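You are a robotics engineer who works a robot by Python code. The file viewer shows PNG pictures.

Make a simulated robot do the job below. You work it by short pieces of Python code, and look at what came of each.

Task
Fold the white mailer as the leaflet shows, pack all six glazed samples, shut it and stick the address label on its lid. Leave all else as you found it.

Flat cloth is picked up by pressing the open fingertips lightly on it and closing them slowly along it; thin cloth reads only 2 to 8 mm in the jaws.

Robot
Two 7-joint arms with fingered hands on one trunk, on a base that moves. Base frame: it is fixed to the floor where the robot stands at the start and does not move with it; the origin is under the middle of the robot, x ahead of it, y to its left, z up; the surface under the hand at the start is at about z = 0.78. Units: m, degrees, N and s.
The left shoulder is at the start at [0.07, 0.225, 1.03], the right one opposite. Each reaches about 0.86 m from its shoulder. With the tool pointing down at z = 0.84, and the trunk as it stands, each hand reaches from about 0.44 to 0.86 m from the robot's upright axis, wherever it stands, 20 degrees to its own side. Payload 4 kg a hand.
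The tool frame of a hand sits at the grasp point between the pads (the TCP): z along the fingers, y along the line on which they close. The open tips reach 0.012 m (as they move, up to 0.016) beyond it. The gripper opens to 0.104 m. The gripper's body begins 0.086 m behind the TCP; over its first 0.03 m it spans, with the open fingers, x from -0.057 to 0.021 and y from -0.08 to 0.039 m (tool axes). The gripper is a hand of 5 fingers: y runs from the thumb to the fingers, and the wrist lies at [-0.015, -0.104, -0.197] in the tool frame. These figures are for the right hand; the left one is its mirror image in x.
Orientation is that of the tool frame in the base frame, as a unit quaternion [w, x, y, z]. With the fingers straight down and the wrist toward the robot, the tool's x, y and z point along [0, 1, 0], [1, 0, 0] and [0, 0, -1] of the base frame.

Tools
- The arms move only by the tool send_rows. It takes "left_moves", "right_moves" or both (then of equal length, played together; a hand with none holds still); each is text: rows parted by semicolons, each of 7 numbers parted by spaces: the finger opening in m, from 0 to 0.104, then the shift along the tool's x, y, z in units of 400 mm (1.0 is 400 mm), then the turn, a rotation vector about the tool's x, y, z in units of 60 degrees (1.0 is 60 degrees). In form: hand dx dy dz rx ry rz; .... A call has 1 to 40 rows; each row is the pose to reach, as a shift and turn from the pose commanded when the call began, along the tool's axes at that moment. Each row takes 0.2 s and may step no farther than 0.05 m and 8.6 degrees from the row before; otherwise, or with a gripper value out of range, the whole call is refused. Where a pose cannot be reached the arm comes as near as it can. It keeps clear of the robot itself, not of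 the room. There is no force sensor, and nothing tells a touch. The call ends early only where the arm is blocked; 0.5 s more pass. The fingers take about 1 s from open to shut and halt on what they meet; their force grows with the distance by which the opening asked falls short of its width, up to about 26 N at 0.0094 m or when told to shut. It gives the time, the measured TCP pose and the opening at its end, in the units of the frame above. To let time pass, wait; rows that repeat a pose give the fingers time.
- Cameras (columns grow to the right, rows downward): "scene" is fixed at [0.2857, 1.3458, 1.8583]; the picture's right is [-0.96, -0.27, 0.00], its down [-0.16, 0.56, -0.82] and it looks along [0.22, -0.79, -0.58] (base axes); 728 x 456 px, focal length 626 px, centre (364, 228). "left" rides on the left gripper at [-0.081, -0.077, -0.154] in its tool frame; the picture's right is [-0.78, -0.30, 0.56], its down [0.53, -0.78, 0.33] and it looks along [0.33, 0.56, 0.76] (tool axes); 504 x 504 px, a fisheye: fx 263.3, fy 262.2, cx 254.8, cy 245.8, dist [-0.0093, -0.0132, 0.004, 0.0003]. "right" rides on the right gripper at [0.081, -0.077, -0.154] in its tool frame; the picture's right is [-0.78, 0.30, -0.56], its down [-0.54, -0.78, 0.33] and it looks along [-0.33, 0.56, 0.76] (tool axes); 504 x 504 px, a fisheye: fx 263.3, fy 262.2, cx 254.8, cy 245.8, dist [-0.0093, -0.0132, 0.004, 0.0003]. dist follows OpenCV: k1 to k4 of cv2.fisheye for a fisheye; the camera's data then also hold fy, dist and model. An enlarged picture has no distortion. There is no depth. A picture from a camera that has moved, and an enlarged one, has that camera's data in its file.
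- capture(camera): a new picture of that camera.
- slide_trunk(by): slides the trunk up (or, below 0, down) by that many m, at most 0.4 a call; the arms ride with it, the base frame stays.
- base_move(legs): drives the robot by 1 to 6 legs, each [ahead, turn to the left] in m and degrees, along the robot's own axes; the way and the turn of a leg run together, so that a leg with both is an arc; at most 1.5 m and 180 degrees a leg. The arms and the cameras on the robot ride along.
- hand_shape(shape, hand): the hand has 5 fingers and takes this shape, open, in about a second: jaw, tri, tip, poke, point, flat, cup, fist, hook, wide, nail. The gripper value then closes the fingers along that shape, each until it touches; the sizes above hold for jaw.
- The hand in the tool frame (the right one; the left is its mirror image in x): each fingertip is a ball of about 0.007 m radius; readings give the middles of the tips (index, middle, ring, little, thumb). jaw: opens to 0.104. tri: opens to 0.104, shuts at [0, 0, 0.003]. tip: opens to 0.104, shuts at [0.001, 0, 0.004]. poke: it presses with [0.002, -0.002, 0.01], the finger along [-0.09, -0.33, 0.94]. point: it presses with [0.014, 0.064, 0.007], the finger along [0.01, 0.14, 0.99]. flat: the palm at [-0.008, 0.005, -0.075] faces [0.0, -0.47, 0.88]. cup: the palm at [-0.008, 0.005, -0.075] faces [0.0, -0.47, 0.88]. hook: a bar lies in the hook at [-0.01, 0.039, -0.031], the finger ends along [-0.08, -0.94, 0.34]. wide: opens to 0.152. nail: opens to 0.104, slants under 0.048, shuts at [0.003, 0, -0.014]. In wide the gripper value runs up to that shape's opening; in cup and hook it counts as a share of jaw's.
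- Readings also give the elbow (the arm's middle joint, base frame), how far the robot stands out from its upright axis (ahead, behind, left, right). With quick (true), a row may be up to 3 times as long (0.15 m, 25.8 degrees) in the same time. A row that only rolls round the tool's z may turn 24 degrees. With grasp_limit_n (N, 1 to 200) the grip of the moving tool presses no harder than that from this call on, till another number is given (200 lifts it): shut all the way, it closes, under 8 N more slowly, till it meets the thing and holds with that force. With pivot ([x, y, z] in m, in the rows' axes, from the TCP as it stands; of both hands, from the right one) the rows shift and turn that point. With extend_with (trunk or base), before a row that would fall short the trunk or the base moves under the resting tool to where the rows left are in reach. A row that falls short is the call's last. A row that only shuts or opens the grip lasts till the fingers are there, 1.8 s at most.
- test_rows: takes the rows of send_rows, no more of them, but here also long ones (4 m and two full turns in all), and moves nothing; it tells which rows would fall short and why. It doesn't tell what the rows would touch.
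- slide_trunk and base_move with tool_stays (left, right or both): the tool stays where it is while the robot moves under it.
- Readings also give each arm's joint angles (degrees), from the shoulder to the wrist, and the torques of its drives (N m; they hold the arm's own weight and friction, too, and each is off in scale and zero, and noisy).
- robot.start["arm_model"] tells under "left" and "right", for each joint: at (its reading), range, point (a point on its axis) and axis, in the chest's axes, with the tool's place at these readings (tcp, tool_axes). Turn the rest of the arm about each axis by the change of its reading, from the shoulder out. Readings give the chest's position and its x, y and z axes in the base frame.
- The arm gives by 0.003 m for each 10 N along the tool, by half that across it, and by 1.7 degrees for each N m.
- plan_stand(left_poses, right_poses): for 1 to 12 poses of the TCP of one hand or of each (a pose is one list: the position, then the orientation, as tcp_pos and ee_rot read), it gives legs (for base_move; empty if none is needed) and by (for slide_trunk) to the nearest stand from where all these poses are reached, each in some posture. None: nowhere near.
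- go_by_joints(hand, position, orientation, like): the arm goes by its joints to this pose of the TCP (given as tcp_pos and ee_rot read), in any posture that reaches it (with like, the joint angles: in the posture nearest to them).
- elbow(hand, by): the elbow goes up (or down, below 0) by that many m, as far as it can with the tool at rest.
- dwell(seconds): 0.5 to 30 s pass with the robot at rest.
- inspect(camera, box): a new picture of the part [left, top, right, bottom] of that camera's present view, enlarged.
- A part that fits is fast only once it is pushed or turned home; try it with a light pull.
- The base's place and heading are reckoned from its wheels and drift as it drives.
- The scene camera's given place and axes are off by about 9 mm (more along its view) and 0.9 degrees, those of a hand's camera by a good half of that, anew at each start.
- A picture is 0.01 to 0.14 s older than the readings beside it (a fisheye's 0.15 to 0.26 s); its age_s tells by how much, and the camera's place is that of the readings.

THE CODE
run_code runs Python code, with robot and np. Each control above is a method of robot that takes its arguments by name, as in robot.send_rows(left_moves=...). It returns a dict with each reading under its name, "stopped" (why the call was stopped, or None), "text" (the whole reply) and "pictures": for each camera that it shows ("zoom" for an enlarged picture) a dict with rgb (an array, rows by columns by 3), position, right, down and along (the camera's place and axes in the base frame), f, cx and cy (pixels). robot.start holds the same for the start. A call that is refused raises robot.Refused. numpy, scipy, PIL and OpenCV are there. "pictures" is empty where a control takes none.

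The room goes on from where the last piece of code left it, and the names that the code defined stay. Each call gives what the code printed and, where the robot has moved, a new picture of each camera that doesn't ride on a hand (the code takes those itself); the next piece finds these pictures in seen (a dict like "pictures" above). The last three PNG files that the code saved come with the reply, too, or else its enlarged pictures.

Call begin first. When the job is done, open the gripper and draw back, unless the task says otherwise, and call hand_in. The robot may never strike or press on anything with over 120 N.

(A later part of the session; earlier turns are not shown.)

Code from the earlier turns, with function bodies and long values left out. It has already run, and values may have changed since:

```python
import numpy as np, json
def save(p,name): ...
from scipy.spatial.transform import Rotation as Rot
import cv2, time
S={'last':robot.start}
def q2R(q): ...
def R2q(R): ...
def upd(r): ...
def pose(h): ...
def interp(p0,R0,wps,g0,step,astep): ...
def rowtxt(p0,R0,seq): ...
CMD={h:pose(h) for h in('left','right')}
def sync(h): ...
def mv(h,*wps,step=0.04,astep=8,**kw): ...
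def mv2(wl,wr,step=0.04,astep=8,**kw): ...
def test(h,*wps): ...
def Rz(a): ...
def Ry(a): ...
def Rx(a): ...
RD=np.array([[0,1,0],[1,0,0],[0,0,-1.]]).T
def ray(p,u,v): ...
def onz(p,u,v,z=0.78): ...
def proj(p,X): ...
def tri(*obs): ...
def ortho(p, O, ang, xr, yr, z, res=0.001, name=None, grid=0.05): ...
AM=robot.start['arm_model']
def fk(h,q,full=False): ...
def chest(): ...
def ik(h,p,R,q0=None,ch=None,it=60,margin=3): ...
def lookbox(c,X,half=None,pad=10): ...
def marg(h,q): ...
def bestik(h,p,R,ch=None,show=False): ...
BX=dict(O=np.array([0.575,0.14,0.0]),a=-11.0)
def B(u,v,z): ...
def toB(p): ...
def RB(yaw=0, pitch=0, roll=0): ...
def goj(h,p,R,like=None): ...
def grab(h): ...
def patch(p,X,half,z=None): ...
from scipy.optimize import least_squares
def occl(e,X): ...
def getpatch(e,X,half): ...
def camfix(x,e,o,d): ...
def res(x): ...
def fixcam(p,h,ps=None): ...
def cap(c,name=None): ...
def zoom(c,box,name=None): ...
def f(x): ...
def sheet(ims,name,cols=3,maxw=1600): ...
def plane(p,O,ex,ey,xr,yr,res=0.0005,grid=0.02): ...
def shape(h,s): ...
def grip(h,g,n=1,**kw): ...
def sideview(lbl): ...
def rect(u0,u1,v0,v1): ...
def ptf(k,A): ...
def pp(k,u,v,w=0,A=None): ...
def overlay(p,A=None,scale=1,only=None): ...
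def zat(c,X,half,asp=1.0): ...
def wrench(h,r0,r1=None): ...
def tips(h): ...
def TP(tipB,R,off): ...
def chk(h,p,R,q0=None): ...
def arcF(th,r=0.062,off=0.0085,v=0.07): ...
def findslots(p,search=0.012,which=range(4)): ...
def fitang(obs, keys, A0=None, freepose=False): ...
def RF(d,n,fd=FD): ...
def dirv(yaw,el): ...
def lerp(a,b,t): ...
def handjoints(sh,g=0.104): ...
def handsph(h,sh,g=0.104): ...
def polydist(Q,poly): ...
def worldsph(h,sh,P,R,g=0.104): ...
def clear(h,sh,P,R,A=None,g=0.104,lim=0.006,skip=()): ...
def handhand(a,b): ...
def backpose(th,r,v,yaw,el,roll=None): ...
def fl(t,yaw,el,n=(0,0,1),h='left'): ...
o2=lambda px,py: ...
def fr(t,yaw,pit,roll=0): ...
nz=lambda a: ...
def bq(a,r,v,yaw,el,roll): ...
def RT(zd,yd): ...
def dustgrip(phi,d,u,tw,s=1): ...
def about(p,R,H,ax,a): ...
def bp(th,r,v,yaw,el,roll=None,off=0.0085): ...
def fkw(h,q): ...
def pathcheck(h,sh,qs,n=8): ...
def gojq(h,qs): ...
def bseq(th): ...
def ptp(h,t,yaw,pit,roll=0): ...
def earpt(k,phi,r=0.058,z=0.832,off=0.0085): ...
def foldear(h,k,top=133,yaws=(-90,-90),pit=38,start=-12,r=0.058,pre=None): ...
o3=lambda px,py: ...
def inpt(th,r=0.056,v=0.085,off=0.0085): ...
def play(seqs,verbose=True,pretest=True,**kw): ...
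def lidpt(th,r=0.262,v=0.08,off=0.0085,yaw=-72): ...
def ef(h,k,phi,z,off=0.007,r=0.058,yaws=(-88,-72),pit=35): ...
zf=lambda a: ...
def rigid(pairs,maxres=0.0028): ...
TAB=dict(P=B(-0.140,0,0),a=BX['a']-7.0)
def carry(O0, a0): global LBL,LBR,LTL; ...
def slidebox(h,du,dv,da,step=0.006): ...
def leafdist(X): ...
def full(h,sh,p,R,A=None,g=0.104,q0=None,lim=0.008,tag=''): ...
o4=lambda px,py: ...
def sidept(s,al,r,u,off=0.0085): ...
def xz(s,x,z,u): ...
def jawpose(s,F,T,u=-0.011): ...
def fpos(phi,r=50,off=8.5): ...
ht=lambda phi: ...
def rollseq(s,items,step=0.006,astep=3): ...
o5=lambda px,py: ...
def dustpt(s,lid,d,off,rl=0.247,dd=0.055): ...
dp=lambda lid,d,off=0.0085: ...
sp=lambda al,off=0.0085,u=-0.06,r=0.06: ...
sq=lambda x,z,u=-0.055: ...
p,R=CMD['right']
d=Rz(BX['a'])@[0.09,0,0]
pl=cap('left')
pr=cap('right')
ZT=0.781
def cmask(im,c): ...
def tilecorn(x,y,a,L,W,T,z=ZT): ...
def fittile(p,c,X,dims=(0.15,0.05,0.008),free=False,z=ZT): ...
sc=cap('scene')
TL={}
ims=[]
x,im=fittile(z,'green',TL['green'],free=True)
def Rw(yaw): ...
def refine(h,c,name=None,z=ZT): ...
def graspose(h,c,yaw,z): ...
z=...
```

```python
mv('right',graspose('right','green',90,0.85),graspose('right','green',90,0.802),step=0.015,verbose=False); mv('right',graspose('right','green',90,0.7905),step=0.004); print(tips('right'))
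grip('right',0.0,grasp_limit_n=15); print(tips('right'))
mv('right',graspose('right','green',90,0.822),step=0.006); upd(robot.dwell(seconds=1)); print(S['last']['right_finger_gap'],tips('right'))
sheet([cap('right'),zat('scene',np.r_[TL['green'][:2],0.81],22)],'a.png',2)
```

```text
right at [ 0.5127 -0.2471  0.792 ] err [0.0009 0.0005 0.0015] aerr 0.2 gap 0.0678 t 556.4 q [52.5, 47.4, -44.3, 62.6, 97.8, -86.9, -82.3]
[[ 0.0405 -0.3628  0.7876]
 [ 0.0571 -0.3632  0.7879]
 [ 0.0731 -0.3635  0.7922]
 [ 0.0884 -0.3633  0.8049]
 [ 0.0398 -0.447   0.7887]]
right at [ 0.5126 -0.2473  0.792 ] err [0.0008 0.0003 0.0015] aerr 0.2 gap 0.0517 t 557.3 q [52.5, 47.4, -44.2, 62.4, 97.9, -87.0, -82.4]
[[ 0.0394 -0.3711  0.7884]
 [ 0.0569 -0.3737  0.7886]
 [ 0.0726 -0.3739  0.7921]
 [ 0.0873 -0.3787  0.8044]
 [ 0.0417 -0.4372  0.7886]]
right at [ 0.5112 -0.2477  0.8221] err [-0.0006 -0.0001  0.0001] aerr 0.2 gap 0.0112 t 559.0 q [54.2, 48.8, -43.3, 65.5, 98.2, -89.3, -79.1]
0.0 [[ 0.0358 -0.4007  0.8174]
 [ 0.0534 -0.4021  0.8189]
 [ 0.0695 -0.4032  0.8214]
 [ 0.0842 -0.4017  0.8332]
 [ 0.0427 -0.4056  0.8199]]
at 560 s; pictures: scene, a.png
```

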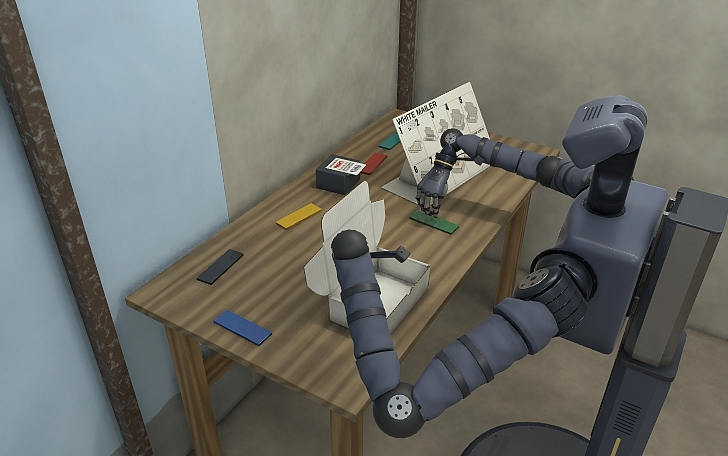

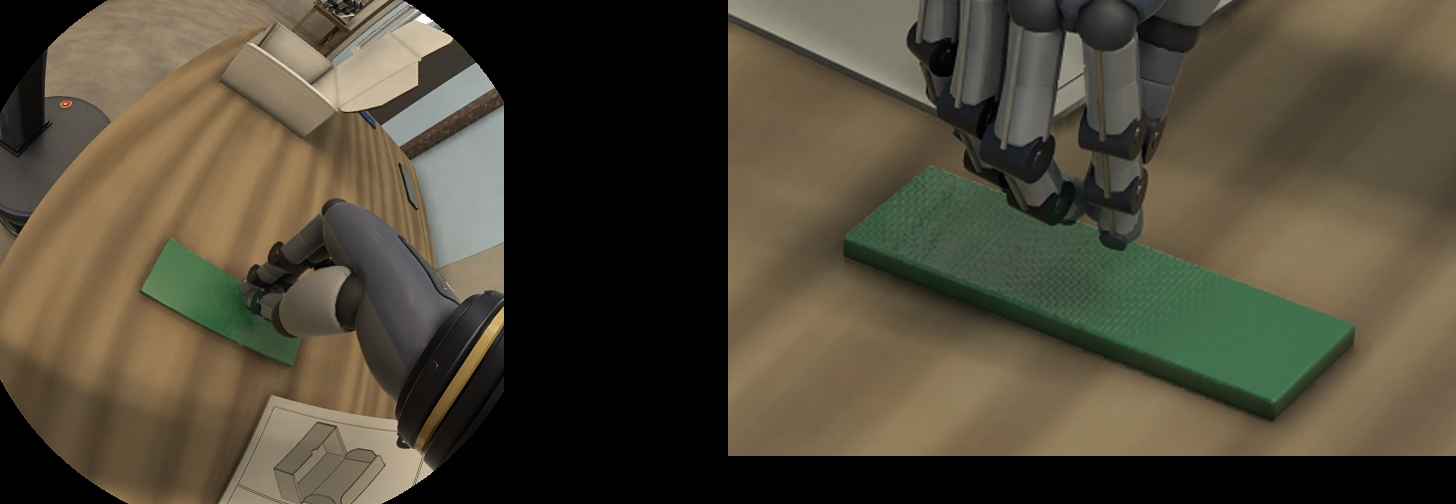

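```python
mv('right',graspose('right','green',90,0.86),step=0.02,verbose=False); shape('right','nail'); ims=[]
for g in(0.068,0.062,0.058,0.054,0.050,0.046,0.040):
    grip('right',g,4,verbose=False,grasp_limit_n=200); upd(robot.dwell(seconds=0.5)); r=S['last']; print(g,r['right_finger_gap'],r['right_fingertips'][0],r['right_fingertips'][4])
    P,R=pose('right'); z=zat('right',P+R@[0,0,-0.015],75); im=plane(z,P+R@[0.003,0,0],-R[:,1],R[:,2],(-0.06,0.06),(-0.05,0.02),0.0003,0.01); cv2.putText(im,str(g),(150,40),0,0.6,(255,255,255),2); ims.append(im)
sheet(ims,'a.png',3)
```

```text
0.068 0.0686 [-0.0002, 0.0406, 0.0013] [0.0007, -0.0421, 0.0005]
0.062 0.062 [-0.0004, 0.0384, -0.0026] [-0.0002, -0.0393, -0.0042]
0.058 0.058 [0.0005, 0.0352, -0.0058] [-0.0003, -0.0365, -0.0069]
0.054 0.0538 [0.0003, 0.0342, -0.0102] [0.0009, -0.0355, -0.0102]
0.05 0.0504 [-0.0005, 0.0317, -0.0125] [0.0013, -0.0336, -0.0127]
0.046 0.0462 [0.001, 0.0298, -0.014] [0.0002, -0.0307, -0.0147]
0.04 0.0399 [0.002, 0.0268, -0.0134] [0.0006, -0.0273, -0.0162]
at 575 s; pictures: scene, a.png
```

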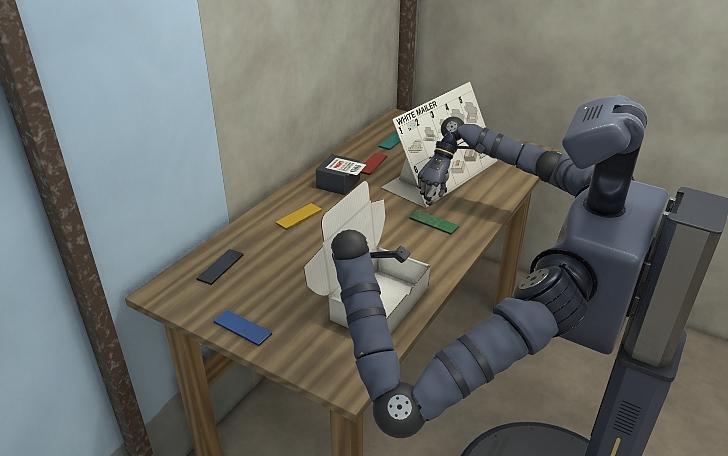

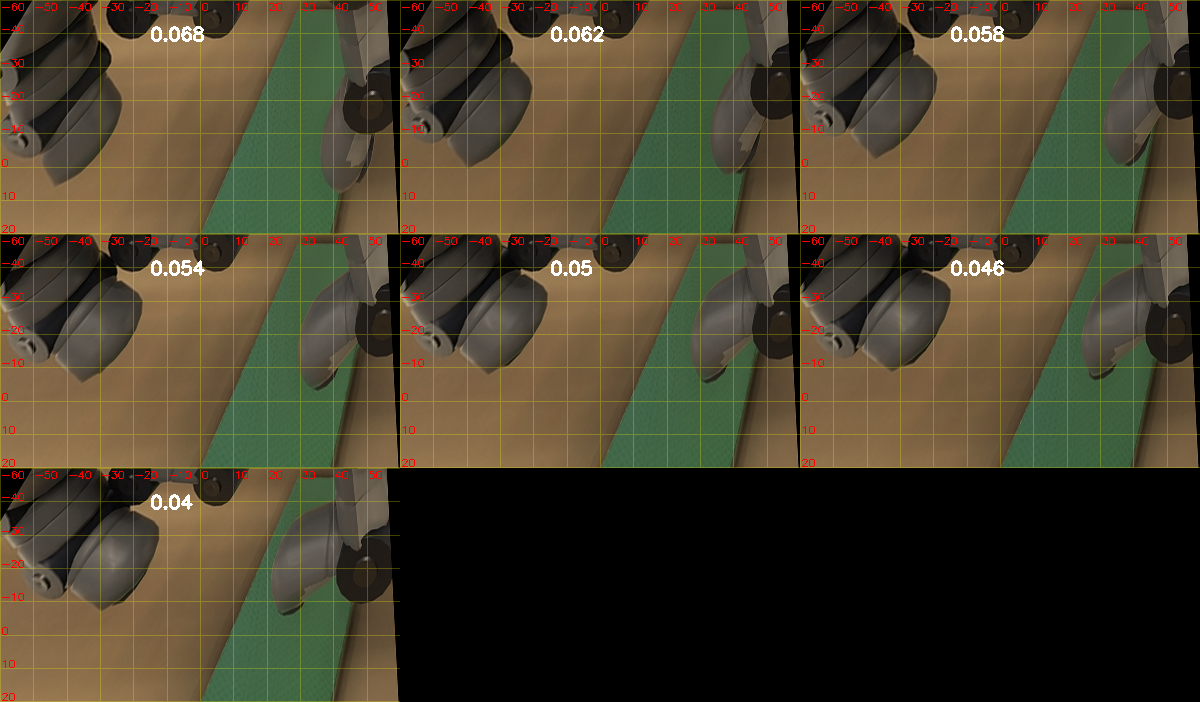

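```python
shape('right','jaw'); grip('right',0.062,3,verbose=False)
TL['green']=refine('right','green')
mv('right',graspose('right','green',90,0.802),step=0.015,verbose=False); r0=S['last']; mv('right',graspose('right','green',90,0.787),step=0.004); print(tips('right')[[0,1,2,4]],wrench('right',r0))
grip('right',0.0,4,grasp_limit_n=8); print(tips('right')[[0,1,2,4]]); ims=[]
C=np.r_[TL['green'][:2],0.79]
for z in(0.787,0.792,0.796,0.800):
    mv('right',graspose('right','green',90,z),step=0.002,verbose=False); print(z,S['last']['right_finger_gap'],tips('right')[[0,1,4],1:].ravel()); ims.append(zat('scene',C,17))
sheet(ims,'a.png',2)
```

```text
green [  0.5144  -0.2524 -20.0031] med px 0.4
right at [ 0.5121 -0.2514  0.7916] err [-0.0004  0.0003  0.0046] aerr 0.3 gap 0.061 t 579.9 q [51.8, 47.0, -42.4, 61.7, 96.8, -87.5, -82.7]
[[ 0.0406 -0.3699  0.7875]
 [ 0.0579 -0.371   0.7888]
 [ 0.0736 -0.3721  0.7917]
 [ 0.0402 -0.4469  0.788 ]] [-0.9262 -0.5985  9.173 ]
right at [ 0.5134 -0.2503  0.792 ] err [0.0009 0.0014 0.005 ] aerr 0.3 gap 0.0532 t 581.2 q [51.9, 47.0, -42.4, 61.7, 96.8, -87.5, -82.6]
[[ 0.041  -0.3719  0.7877]
 [ 0.0583 -0.378   0.7887]
 [ 0.0735 -0.3833  0.7926]
 [ 0.0417 -0.4429  0.7893]]
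0.787 0.0469 [-0.3791  0.7882 -0.3827  0.7876 -0.4419  0.788 ]
0.792 0.0458 [-0.379   0.7884 -0.381   0.7867 -0.4412  0.7879]
0.796 0.044 [-0.3784  0.7915 -0.3798  0.7919 -0.4385  0.7927]
0.8 0.0397 [-0.3811  0.7968 -0.3821  0.7947 -0.4361  0.7964]
at 584 s; pictures: scene, a.png
```

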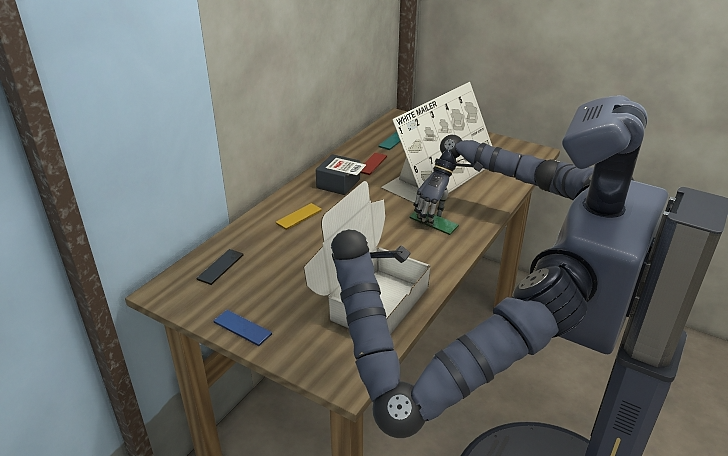

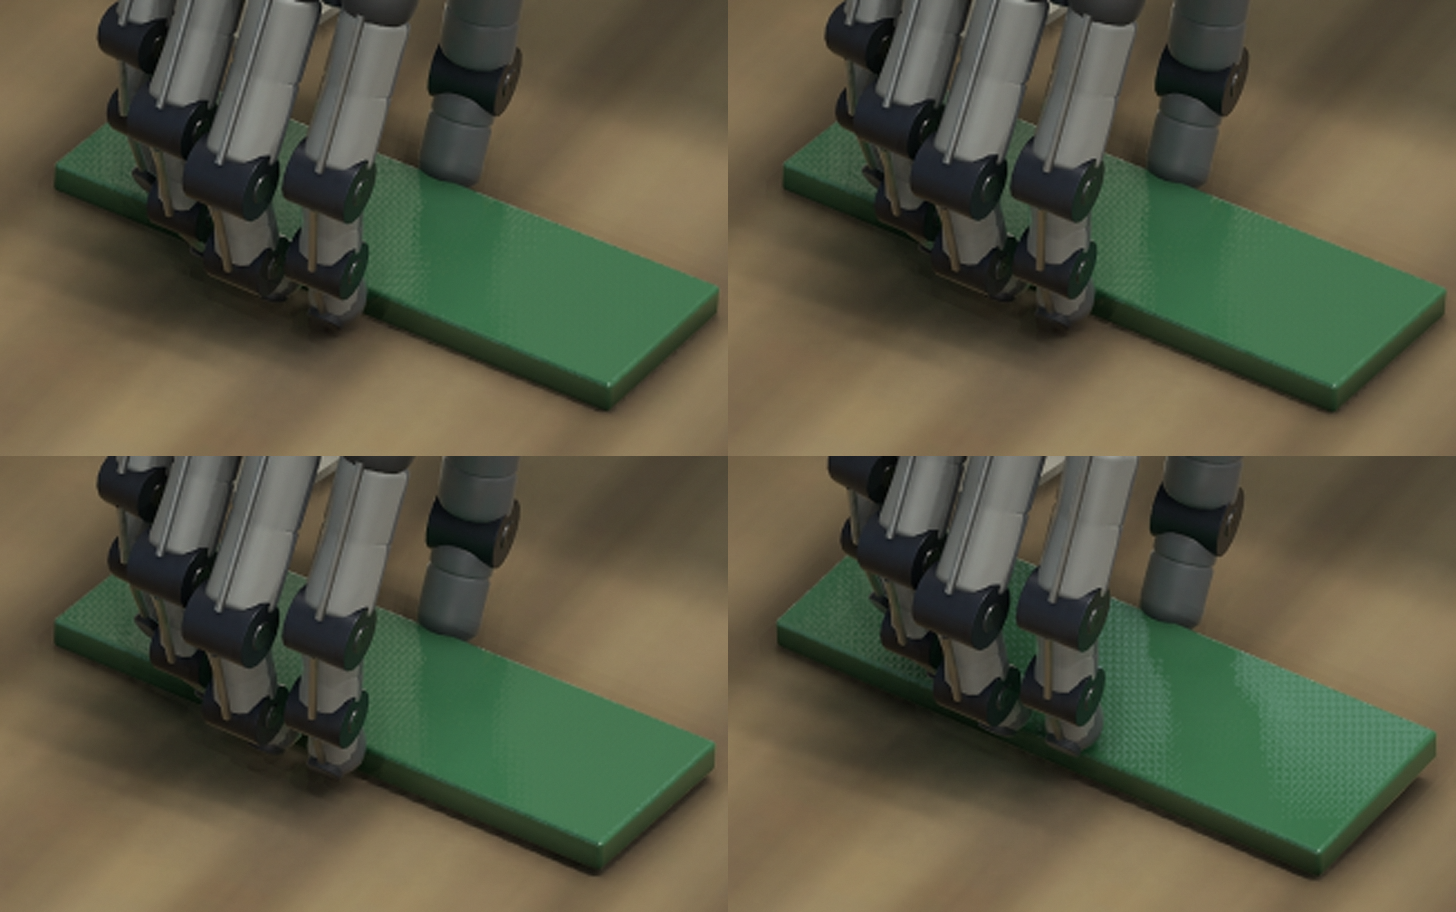

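```python
mv('right',graspose('right','green',90,0.794),step=0.002,verbose=False); grip('right',0.064,3,verbose=False,grasp_limit_n=200)
mv('right',graspose('right','green',90,0.86),step=0.015,verbose=False)
shape('right','tri')
for g in(0.062,0.05,0.04):
    grip('right',g,4,verbose=False); r=S['last']; print(g,r['right_finger_gap'],r['right_fingertips'])
grip('right',0.062,3,verbose=False); TL['green']=refine('right','green')
mv('right',graspose('right','green',90,0.802),step=0.015,verbose=False); r0=S['last']; mv('right',graspose('right','green',90,0.788),step=0.004); print(tips('right')[[0,1,2,4]],wrench('right',r0))
grip('right',0.0,6,grasp_limit_n=9); print(tips('right')[[0,1,2,4]]); ims=[]
C=np.r_[TL['green'][:2],0.79]
for z in(0.791,0.796,0.800,0.805):
    mv('right',graspose('right','green',90,z),step=0.002,verbose=False); print(z,S['last']['right_finger_gap'],tips('right')[[0,1,4],1:].ravel()); ims.append(zat('scene',C,17))
    if S['last']['right_finger_gap']<0.041: break
sheet(ims,'a.png',2)
```

```text
0.062 0.0619 [[0.009, 0.0369, 0.004], [-0.0094, 0.0371, 0.0037], [-0.0251, -0.007, -0.0552], [-0.037, -0.0083, -0.062], [0.0, -0.0393, 0.0033]]
0.05 0.0496 [[0.0092, 0.0321, 0.0045], [-0.009, 0.032, 0.0039], [-0.0251, -0.007, -0.0552], [-0.0359, -0.007, -0.0628], [-0.0005, -0.0327, 0.0024]]
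0.04 0.0385 [[0.0086, 0.0267, 0.0041], [-0.0083, 0.027, 0.0037], [-0.0251, -0.007, -0.0552], [-0.037, -0.0083, -0.062], [-0.0007, -0.0279, 0.0029]]
green [  0.5145  -0.2527 -22.584 ] med px 0.3
right at [ 0.5141 -0.2509  0.792 ] err [0.0015 0.0011 0.004 ] aerr 0.2 gap 0.0633 t 598.1 q [50.9, 47.5, -41.9, 63.0, 96.4, -85.8, -80.1]
[[ 0.0425 -0.3683  0.7887]
 [ 0.0576 -0.3697  0.7882]
 [ 0.0694 -0.4175  0.8472]
 [ 0.0411 -0.4463  0.7894]] [0.7811 1.4369 4.8907]
right at [ 0.5141 -0.2503  0.7912] err [0.0015 0.0017 0.0032] aerr 0.5 gap 0.049 t 599.8 q [50.9, 47.4, -41.8, 62.8, 96.7, -85.9, -80.1]
[[ 0.04   -0.3782  0.7873]
 [ 0.057  -0.3764  0.7873]
 [ 0.0694 -0.4174  0.8463]
 [ 0.0408 -0.4408  0.7876]]
0.791 0.0443 [-0.3804  0.7889 -0.3814  0.7891 -0.4412  0.789 ]
0.796 0.0439 [-0.3806  0.7895 -0.3816  0.7897 -0.4414  0.7901]
0.8 0.0439 [-0.3815  0.7939 -0.3824  0.7941 -0.4423  0.7945]
0.805 0.0445 [-0.3806  0.8011 -0.382   0.8008 -0.4418  0.8012]
at 603 s; pictures: scene, a.png
```

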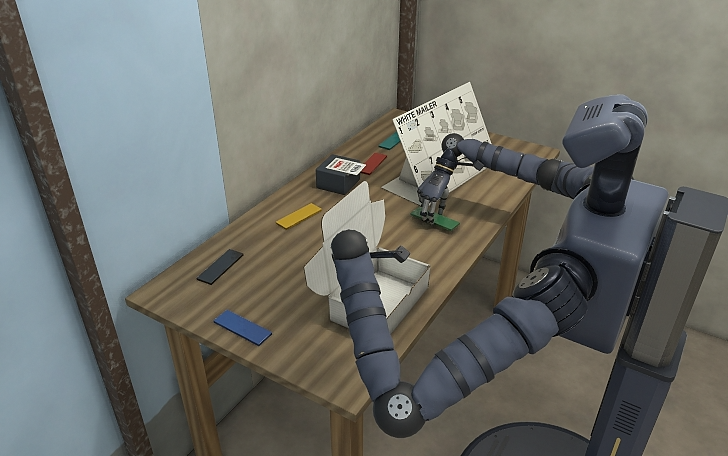

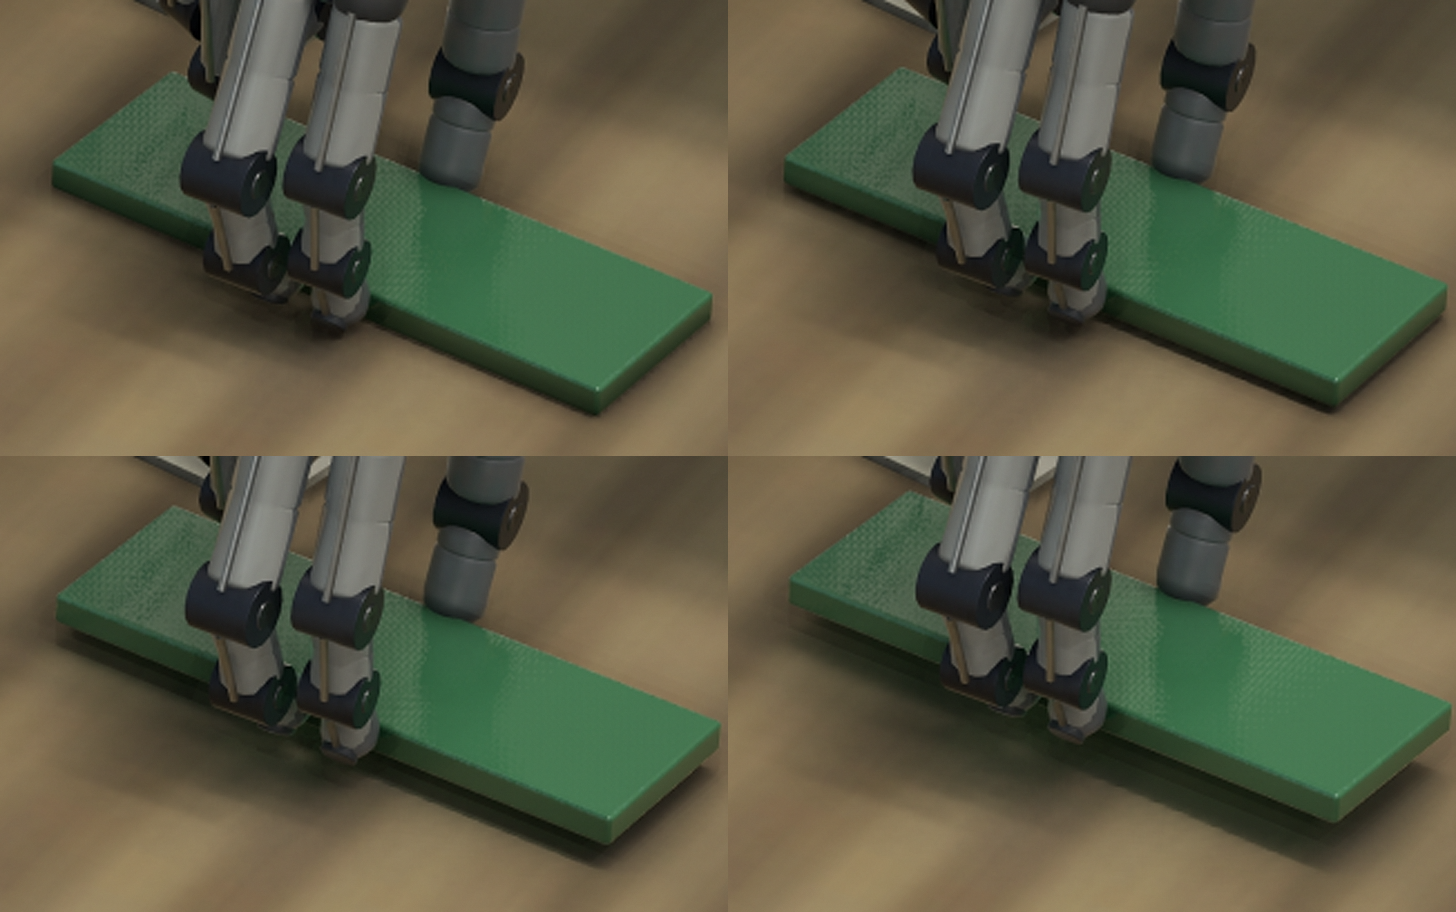

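```python
for i in range(3):
    upd(robot.dwell(seconds=2.5)); print(S['last']['right_finger_gap'],S['last']['right_fingertips'][0],S['last']['right_fingertips'][4])
p,R=CMD['right']; mv('right',(p+Rz(BX['a'])@[0,0.05,0.003],R),(p+Rz(BX['a'])@[0,0.1,0.003],Rz(-40)@R),step=0.02,astep=6)
print(S['last']['right_fingertips']); sheet([zat('scene',pose('right')[0],20),cap('right')],'a.png',2)
```

```text
0.0441 [0.0089, 0.0282, 0.0043] [-0.0011, -0.0323, 0.0036]
0.0441 [0.0089, 0.0282, 0.0043] [-0.0011, -0.0323, 0.0036]
0.044 [0.0089, 0.0282, 0.0043] [-0.0011, -0.0323, 0.0036]
right at [ 0.5382 -0.1555  0.8076] err [-0.0012  0.0001 -0.0004] aerr 0.2 gap 0.0 t 613.5 q [43.4, 52.5, -45.2, 96.2, 72.6, -60.9, -13.7]
[[0.0088, 0.0022, 0.0041], [-0.0091, 0.0048, 0.0023], [-0.025, -0.0064, -0.0554], [-0.0355, -0.0084, -0.0629], [0.0, -0.0039, 0.0025]]
at 614 s; pictures: scene, a.png
```

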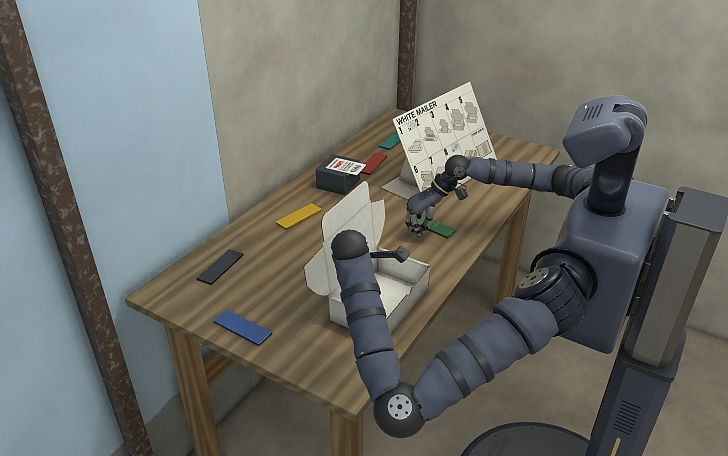

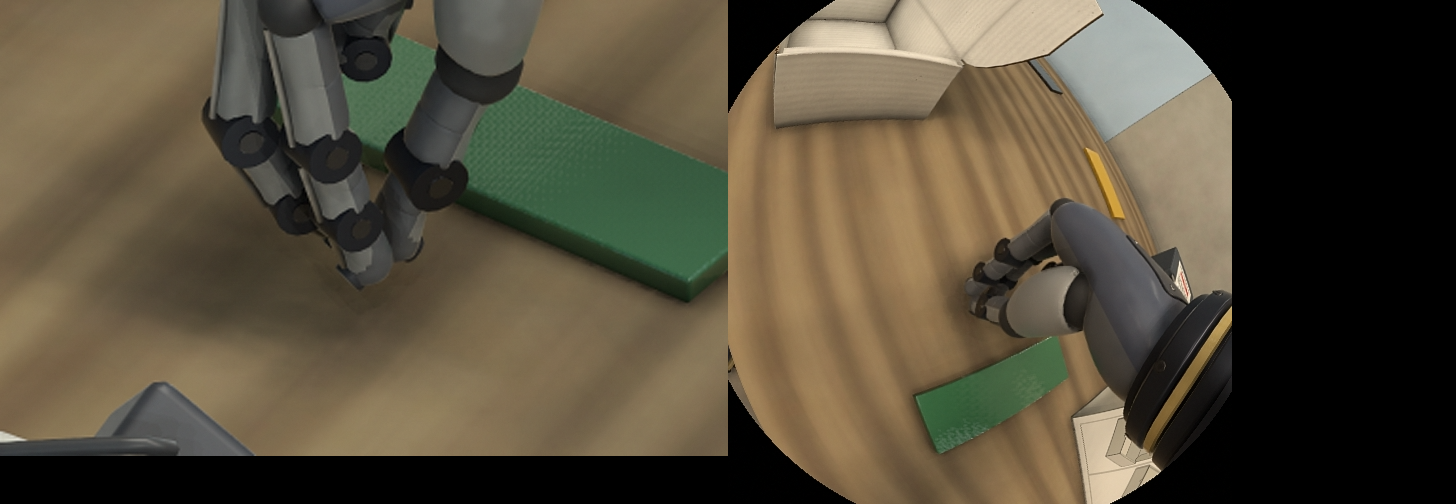

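```python
import inspect as _i
p,R=CMD['right']; mv('right',(p+[0,0,0.10],R,0.0))
upd(robot.dwell(seconds=0.5))
pr=cap('right'); pl=cap('left'); save(pr,'r.png'); save(pl,'l.png')
print(S['last']['text'])
```

```text
right at [ 0.5376 -0.1577  0.9082] err [-0.0018 -0.0021  0.0002] aerr 0.1 gap 0.0 t 614.6 q [53.2, 53.8, -41.6, 99.8, 77.4, -72.9, -9.5]
t: 615.1
left_tcp_pos: [0.5864, 0.3287, 0.9613]
left_ee_rot: [0.002, 0.992, 0.125, 0.001]
left_finger_gap: 0.039
left_shape: jaw
left_fingertips: [[-0.0054, 0.0261, 0.0044], [0.0117, 0.0267, 0.0043], [0.0271, 0.028, 0.0001], [0.0421, 0.0286, -0.0115], [0.0, -0.0277, 0.0025]]
left_joint angles: [46.7, 55.1, -26.4, 114.6, 87.2, -86.0, -14.5]
left_joint torques: [10.39, 7.85, 6.77, 1.08, 0.09, 0.66, 0.41]
left_elbow: [0.413, 0.6496, 0.9961]
right_tcp_pos: [0.5376, -0.1575, 0.9079]
right_ee_rot: [-0.001, 0.52, 0.854, 0.001]
right_finger_gap: 0.0
right_shape: tri
right_fingertips: [[0.0088, 0.0022, 0.0041], [-0.0091, 0.0048, 0.0023], [-0.025, -0.0046, -0.0666], [-0.0382, -0.0068, -0.0715], [-0.0001, -0.003, 0.0029]]
right_joint angles: [53.2, 53.7, -41.7, 99.8, 77.4, -72.9, -9.5]
right_joint torques: [13.31, 4.35, 6.64, 1.72, 0.06, 0.64, -0.02]
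right_elbow: [0.166, -0.2883, 1.0095]
trunk travel left (down, up): [-0.613, 0.327]
robot x, y, heading: [0.062, 0.2457, -15.9]
stands out: [0.624, 0.27, 0.572, 0.563]
chest position: [0.0654, 0.2419, 1.1193]
chest axes: [[0.9606, -0.278, -0.0002], [0.278, 0.9606, 0.0], [0.0002, 0.0, 1.0]]
at 615 s; pictures: scene, r.png, l.png
```

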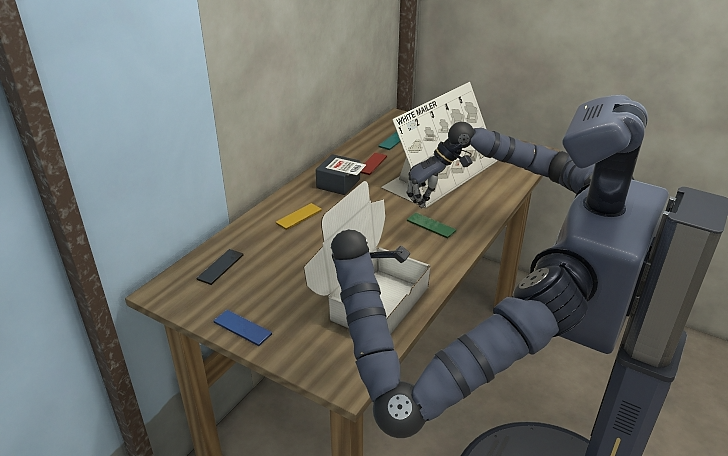

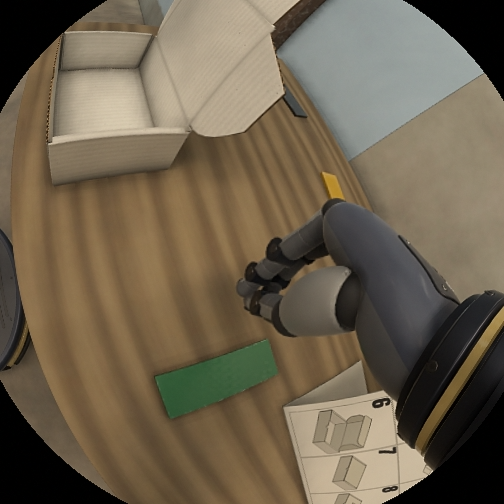

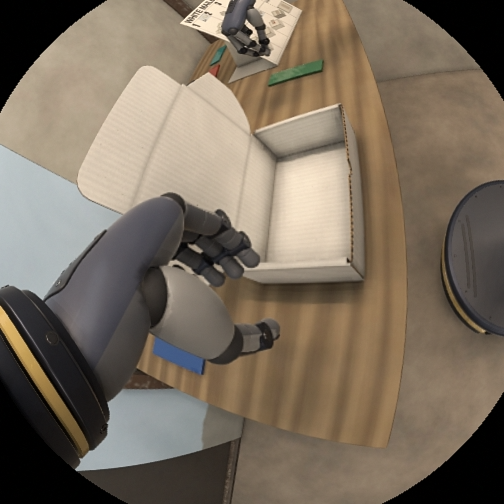

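```python
shape('right','nail')
ims=[]
for g in [0.062,0.056,0.050,0.044]:
    grip('right',g,2,verbose=False); upd(robot.dwell(seconds=0.5))
    print(g,S['last']['right_finger_gap'],np.round(np.array(S['last']['right_fingertips'])[[0,1,4]]*1000,1).tolist())
    P,R=pose('right')
    if g in (0.056,0.044):
        ims.append(zat('right',P+R@[0,0,-0.012],60)); ims.append(zat('left',P+R@[0,0,-0.012],42))
sheet(ims,'nail.png',2)
```

```text
0.062 0.0619 [[0.0, 38.0, -2.5], [-8.9, -3.8, -47.5], [0.2, -39.5, -4.0]]
0.056 0.0566 [[0.5, 33.0, -6.8], [-8.6, -3.3, -48.5], [-0.4, -35.0, -8.4]]
0.05 0.0502 [[1.4, 32.0, -12.5], [-9.3, -3.3, -46.1], [0.4, -32.4, -13.1]]
0.044 0.0437 [[1.4, 28.9, -14.5], [-9.3, -3.3, -46.1], [1.0, -29.7, -15.5]]
at 624 s; pictures: scene, nail.png
```

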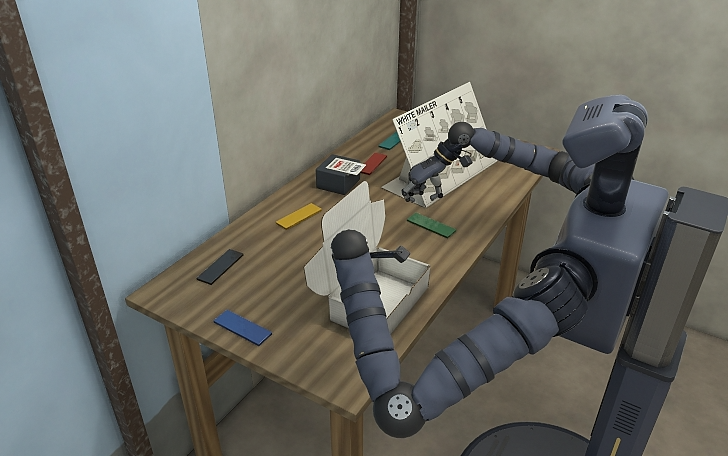

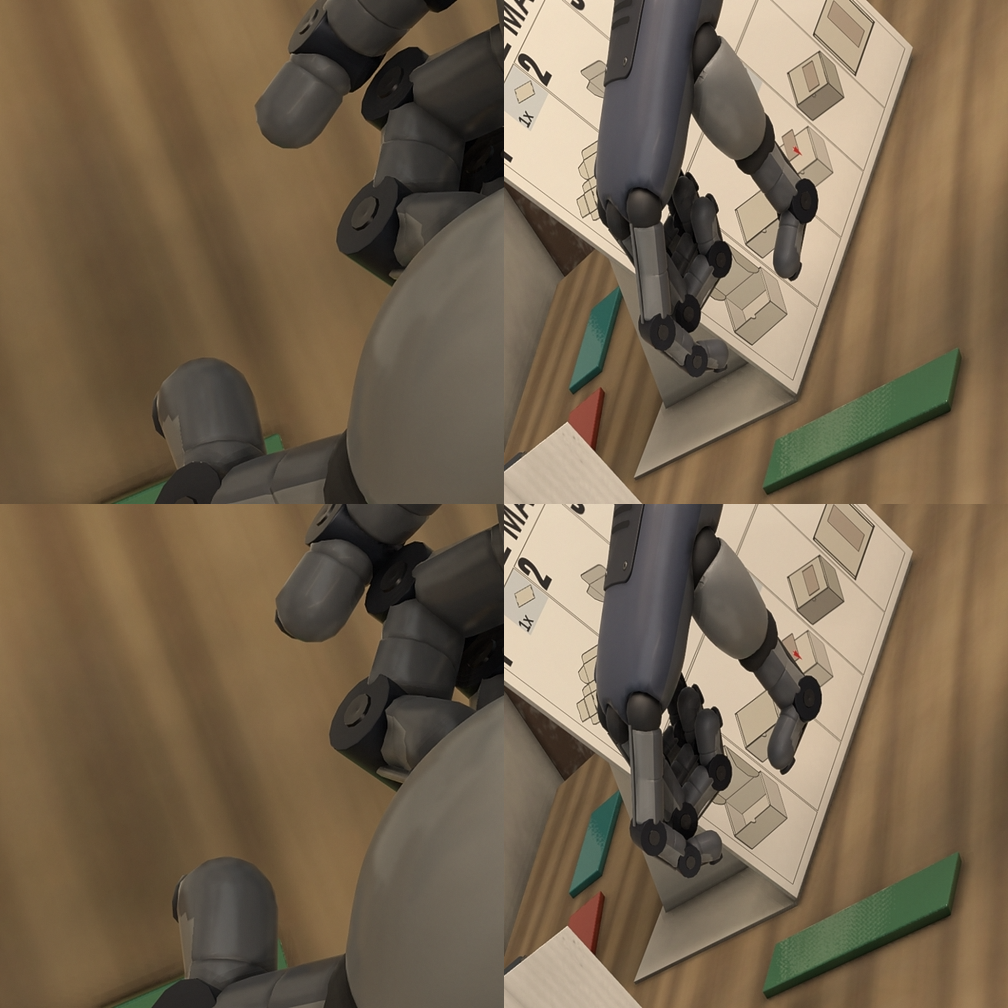

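```python
pr=cap('right')
TL['green'],im=fittile(pr,'green',TL['green'],dims=(0.1495,0.0495,0.003),z=ZT+0.005)
Xg=np.r_[TL['green'][:2],0.787]; print(toB(Xg),TL['green'][2]-BX['a'])
camL=np.array([-0.081,-0.077,-0.154]); alongL=np.array([0.33,0.56,0.76])
Nn,Cc,rr=handsph('left','jaw',0.04); keep=[i for i,n in enumerate(Nn) if n not in('cam','brk')]
rng=np.random.default_rng(0); res=[]
pg,Rg=graspose('right','green',-90,0.788)
pg2,Rg2=graspose('right','green',90,0.788)
print(np.round(Rg,2),np.round(Rg2,2))
q0=np.array(S['last']['left_joint angles'])
for k in range(40000):
    R=Rot.random(random_state=rng).as_matrix()
    cam=B(rng.uniform(-0.2,-0.15),-0.385+rng.uniform(-0.02,0.02),rng.uniform(0.80,0.82)); P=cam-R@camL
    d=Xg-cam; d/=np.linalg.norm(d); dt=R.T@d
    if dt@alongL<np.cos(np.radians(42)): continue
    w=Cc[keep]-camL; t=w@dt; dist=np.linalg.norm(w-np.maximum(t,0)[:,None]*dt,axis=1)-rr[keep]
    if dist.min()<0.03: continue
    W=P+Cc@R.T; n=Rz(TAB['a'])[:,0]; e2=(W-TAB['P'])@n; dd=np.hypot(np.minimum(e2,0),np.maximum(W[:,2]-0.7815,0))-rr
    if dd.min()<0.015: continue
    if handhand(('left','jaw',P,R,0.04),('right','jaw',pg2,Rg2,0.06))[2]<30: continue
    q,e,a,pts=ik('left',P,R,q0,it=40)
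    if e<1e-3 and a<0.5: res.append((marg('left',q),np.abs(q-q0).max(),q,P,R))
    if len(res)>25: break
res.sort(key=lambda x:x[1])
for r in res[:12]: print(round(r[0]),round(r[1]),np.round(r[2]),toB(r[3]),np.round(Rz(-BX['a'])@r[4][:,2],2),np.round(Rz(-BX['a'])@r[4][:,1],2))
print(k,AM['left']['range'])
```

```text
green [  0.5177  -0.237  -23.6241] med px 0.4
[ 0.0453 -0.3931  0.787 ] -8.105045145519146
[[ 0.92 -0.4   0.  ]
 [-0.4  -0.92  0.  ]
 [ 0.    0.   -1.  ]] [[-0.92  0.4   0.  ]
 [ 0.4   0.92  0.  ]
 [ 0.    0.   -1.  ]]
3 178 [ 36. -20. -85.  59. -91. -61.  92.] [-0.0129 -0.3582  0.8926] [ 0.96 -0.23 -0.13] [ 0.04 -0.36  0.93]
39999 [[-66.0, 170.0], [-23.0, 147.0], [-147.0, 147.0], [2.0, 144.0], [-164.0, 164.0], [-115.0, 115.0], [-172.0, 172.0]]
at 624 s; pictures: none, as the robot has not moved
```

```python
p,R=CMD['right']
q=full('right','nail',B(-0.03,-0.33,0.90),RB(0,20))
q=full('right','nail',B(-0.03,-0.44,0.88),RB(0,45),q0=q)
q=full('right','nail',B(-0.01,-0.46,0.825),RB(0,58),q0=q,lim=0.03)
```

```text
[ 25  70 -34 137  23 -66  63] m7 leaf 178 armtab 223 {}
 [  2  94 -43 127 -49 -47 131] m17 leaf 142 armtab 143 {}
 [ -3  77 -43 109 -78 -52 145] m26 leaf 107 armtab 58 {'table': ('thD', -15)}
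at 624 s; pictures: none, as the robot has not moved
```

```python
grip('right',0.01,2,verbose=False)
mv('right',(B(-0.03,-0.33,0.91),RB(0,20)),(B(-0.03,-0.44,0.89),RB(0,45)),(B(-0.02,-0.46,0.835),RB(0,58)))
upd(robot.dwell(seconds=0.5))
pr=cap('right'); print(toB(pr['position']))
a=np.radians(TL['green'][2]); e=np.r_[TL['green'][:2],0.785]-0.075*np.array([np.cos(a),np.sin(a),0])
z1=zat('right',e,55); sheet([pr,z1],'a.png',2)
```

```text
right at [ 0.4379 -0.288   0.8329] err [ 0.001  -0.004  -0.0021] aerr 0.3 gap 0.0105 t 628.0 q [-2.1, 80.8, -45.6, 111.2, -76.5, -54.8, 146.1]
[-0.1912 -0.3823  0.8522]
at 628 s; pictures: scene, a.png
```

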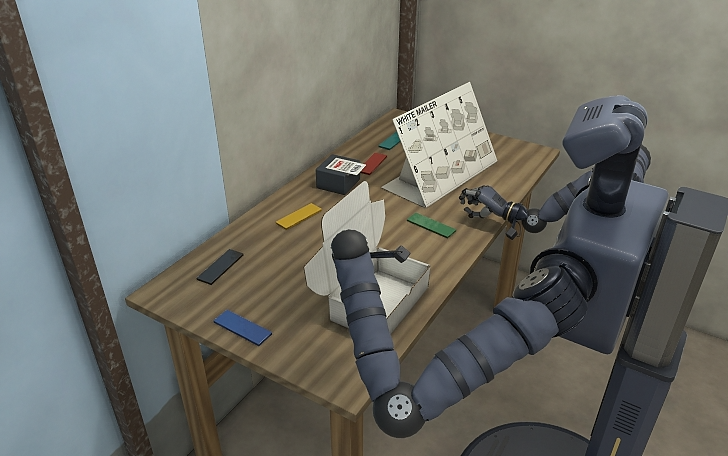

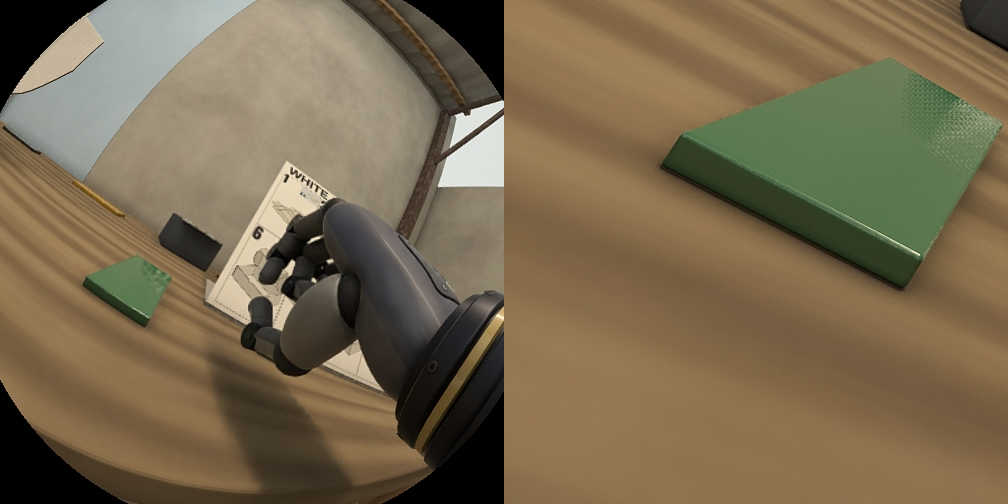

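```python
print(z1['rgb'].shape)
def thick(p,top,bot,z=0.781):
    b=onz(p,*bot,z); hs=np.linspace(0,0.015,151); d=[np.linalg.norm(proj(p,b+[0,0,h])[0]-top) for h in hs]; return b,hs[np.argmin(d)],min(d)
b1=thick(z1,(181,133),(157,166)); b2=thick(z1,(417,256),(399,289)); print(b1,b2,np.linalg.norm(b1[0]-b2[0]))
from PIL import Image
Image.fromarray(np.asarray(z1['rgb'])[100:310,140:440]).resize((1200,840),Image.BICUBIC).save('e.png')
```

```text
(504, 504, 3)
(array([ 0.4588, -0.1816,  0.781 ]), np.float64(0.0073999999999999995), np.float64(0.7908190859563239)) (array([ 0.44  , -0.2278,  0.781 ]), np.float64(0.007299999999999999), np.float64(3.229389597295934)) 0.04988160486154968
at 628 s; pictures: e.png
```

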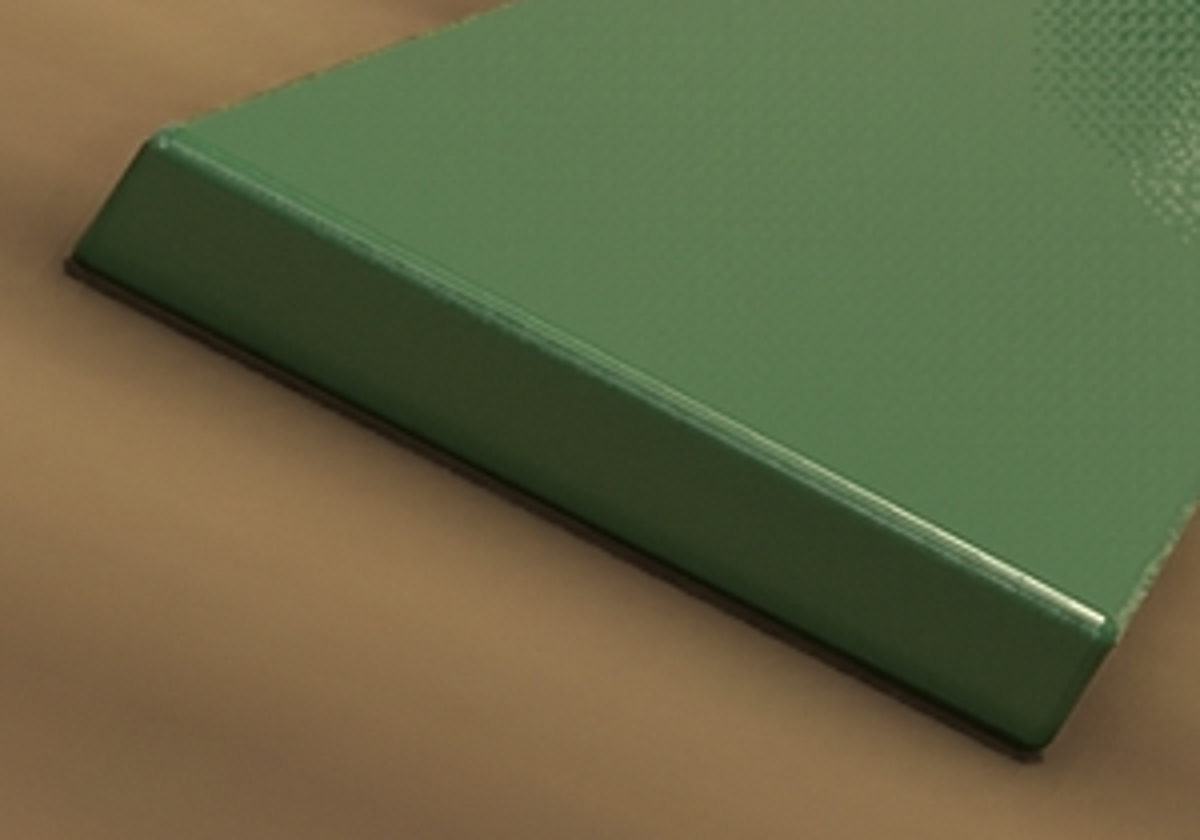

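```python
mv('right',(B(-0.03,-0.44,0.89),RB(0,45)),(B(-0.02,-0.36,0.92),RB(10,15)),(B(0.03,-0.38,0.90),RB(50,0)))
shape('right','tri'); grip('right',0.062,2,verbose=False)
pg,Rg=graspose('right','green',90,0.85)
mv('right',(pg,Rg))
TL['green']=refine('right','green','g.png')
def tlog(h,tag='',idx=(0,1,4)):
    P,R=pose(h); T=np.array(S['last'][h+'_fingertips'])[list(idx)]; W=P+T@R.T
    print(tag,'tcpz %.1f'%((P[2]-0.781)*1000),'tipz',np.round((W[:,2]-0.781)*1000,1),'tool',np.round(T*1000,1).tolist(),'gap',S['last'][h+'_finger_gap'])
tlog('right')
for g in [0.056,0.05,0.044,0.062]:
    grip('right',g,2,verbose=False); tlog('right',g)
```

```text
right at [ 0.5067 -0.2206  0.8999] err [ 0.0002 -0.0003 -0.0001] aerr 0.5 gap 0.0105 t 631.3 q [-42.4, 144.5, 1.2, 93.7, 18.4, 31.1, 87.5]
right at [ 0.5141 -0.2369  0.8479] err [-0.0018 -0.0007 -0.0021] aerr 0.4 gap 0.0632 t 635.3 q [-62.7, 140.3, 17.9, 70.6, 2.1, 57.0, 71.6]
green [  0.5191  -0.2319 -22.8403] med px 0.3
 tcpz 67.8 tipz [63.6 63.7 65.6] tool [[7.8, 37.9, 4.3], [-9.0, 37.6, 4.1], [-0.4, -39.0, 2.1]] gap 0.0632
0.056 tcpz 67.9 tipz [64.  64.6 64.5] tool [[8.4, 35.2, 4.0], [-9.1, 35.1, 3.4], [-0.1, -36.7, 3.3]] gap 0.0552
0.05 tcpz 67.9 tipz [64.9 64.  65. ] tool [[8.0, 32.3, 3.1], [-8.6, 31.8, 3.9], [0.0, -32.0, 2.9]] gap 0.0486
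0.044 tcpz 67.9 tipz [63.9 64.5 64.7] tool [[7.8, 29.4, 4.1], [-8.2, 29.4, 3.5], [0.3, -28.1, 3.1]] gap 0.0445
0.062 tcpz 67.9 tipz [64.3 65.5 65.1] tool [[7.9, 38.8, 3.8], [-8.7, 38.0, 2.5], [-0.2, -38.7, 2.7]] gap 0.0613
at 639 s; pictures: scene, g.png
```

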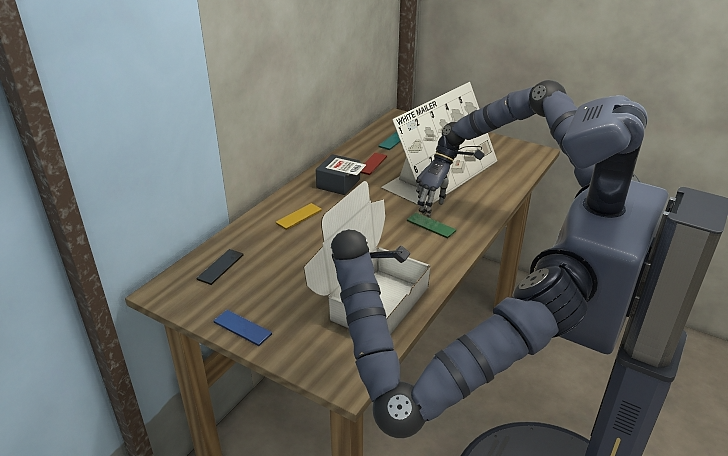

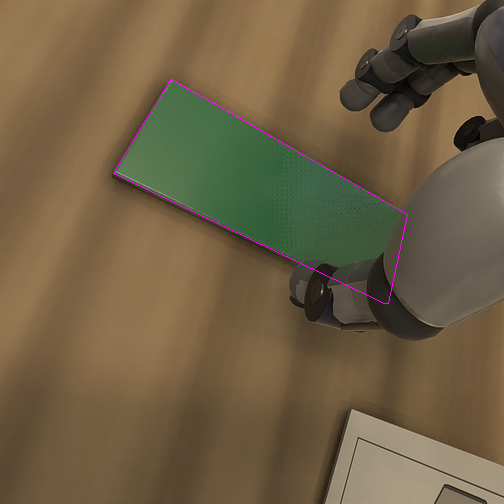

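```python
def gp(h,c,yaw,z,dx=0.0):
    x=TL[c]; a=x[2]+90; a=a+180*np.round((yaw+BX['a']-a)/180); R=Rw(a)
    return np.array([x[0],x[1],z])+R@[dx if h=='right' else -dx,0,0],R
pg,Rg=gp('right','green',90,0.80)
full('right','tri',*gp('right','green',90,0.788),g=0.06)
mv('right',(pg,Rg)); upd(robot.dwell(seconds=0.5)); r0=dict(S['last']); tlog('right')
print('xy err',(pose('right')[0]-pg)*1000)
for z in [0.793,0.791,0.789,0.787,0.785]:
    pg[2]=z; mv('right',(pg.copy(),Rg),verbose=False); tlog('right',z); print('   F',np.round(wrench('right',r0),1))
```

```text
[-63 144   9  77  14  48  60] UNREACH 0.026 leaf 76 armtab 174 {'table': ('midD', -4)}
right hand would fall short: row 2 (row 2: joint 1, 2 at its end (1 is at the shoulder); short by 0.013 m and 0.0 degrees; another posture of the arm reaches the last pose; with extend_with the robot looks for a place from which the rows are in reach)
right fingertips at the last pose, as now bent (base frame): [[0.527, -0.194, 0.795], [0.542, -0.201, 0.796], [0.54, -0.249, 0.854], [0.55, -0.254, 0.86], [0.504, -0.268, 0.796]]
Traceback (most recent call last):
  File "code116", line 6, in <module>
    mv('right',(pg,Rg)); upd(robot.dwell(seconds=0.5)); r0=dict(S['last']); tlog('right')
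    ~~^^^^^^^^^^^^^^^^^
  File "code2", line 51, in mv
    return play({h:interp(*CMD[h],wps,G[h],step,astep)},**kw)
  File "code61", line 7, in play
    if 'short' in t or 'every row is in reach' not in t: print(t[:700]); raise RuntimeError('not sent')
                                                                         ^^^^^^^^^^^^^^^^^^^^^^^^^^^^^^
RuntimeError: not sent
at 639 s; pictures: scene
```

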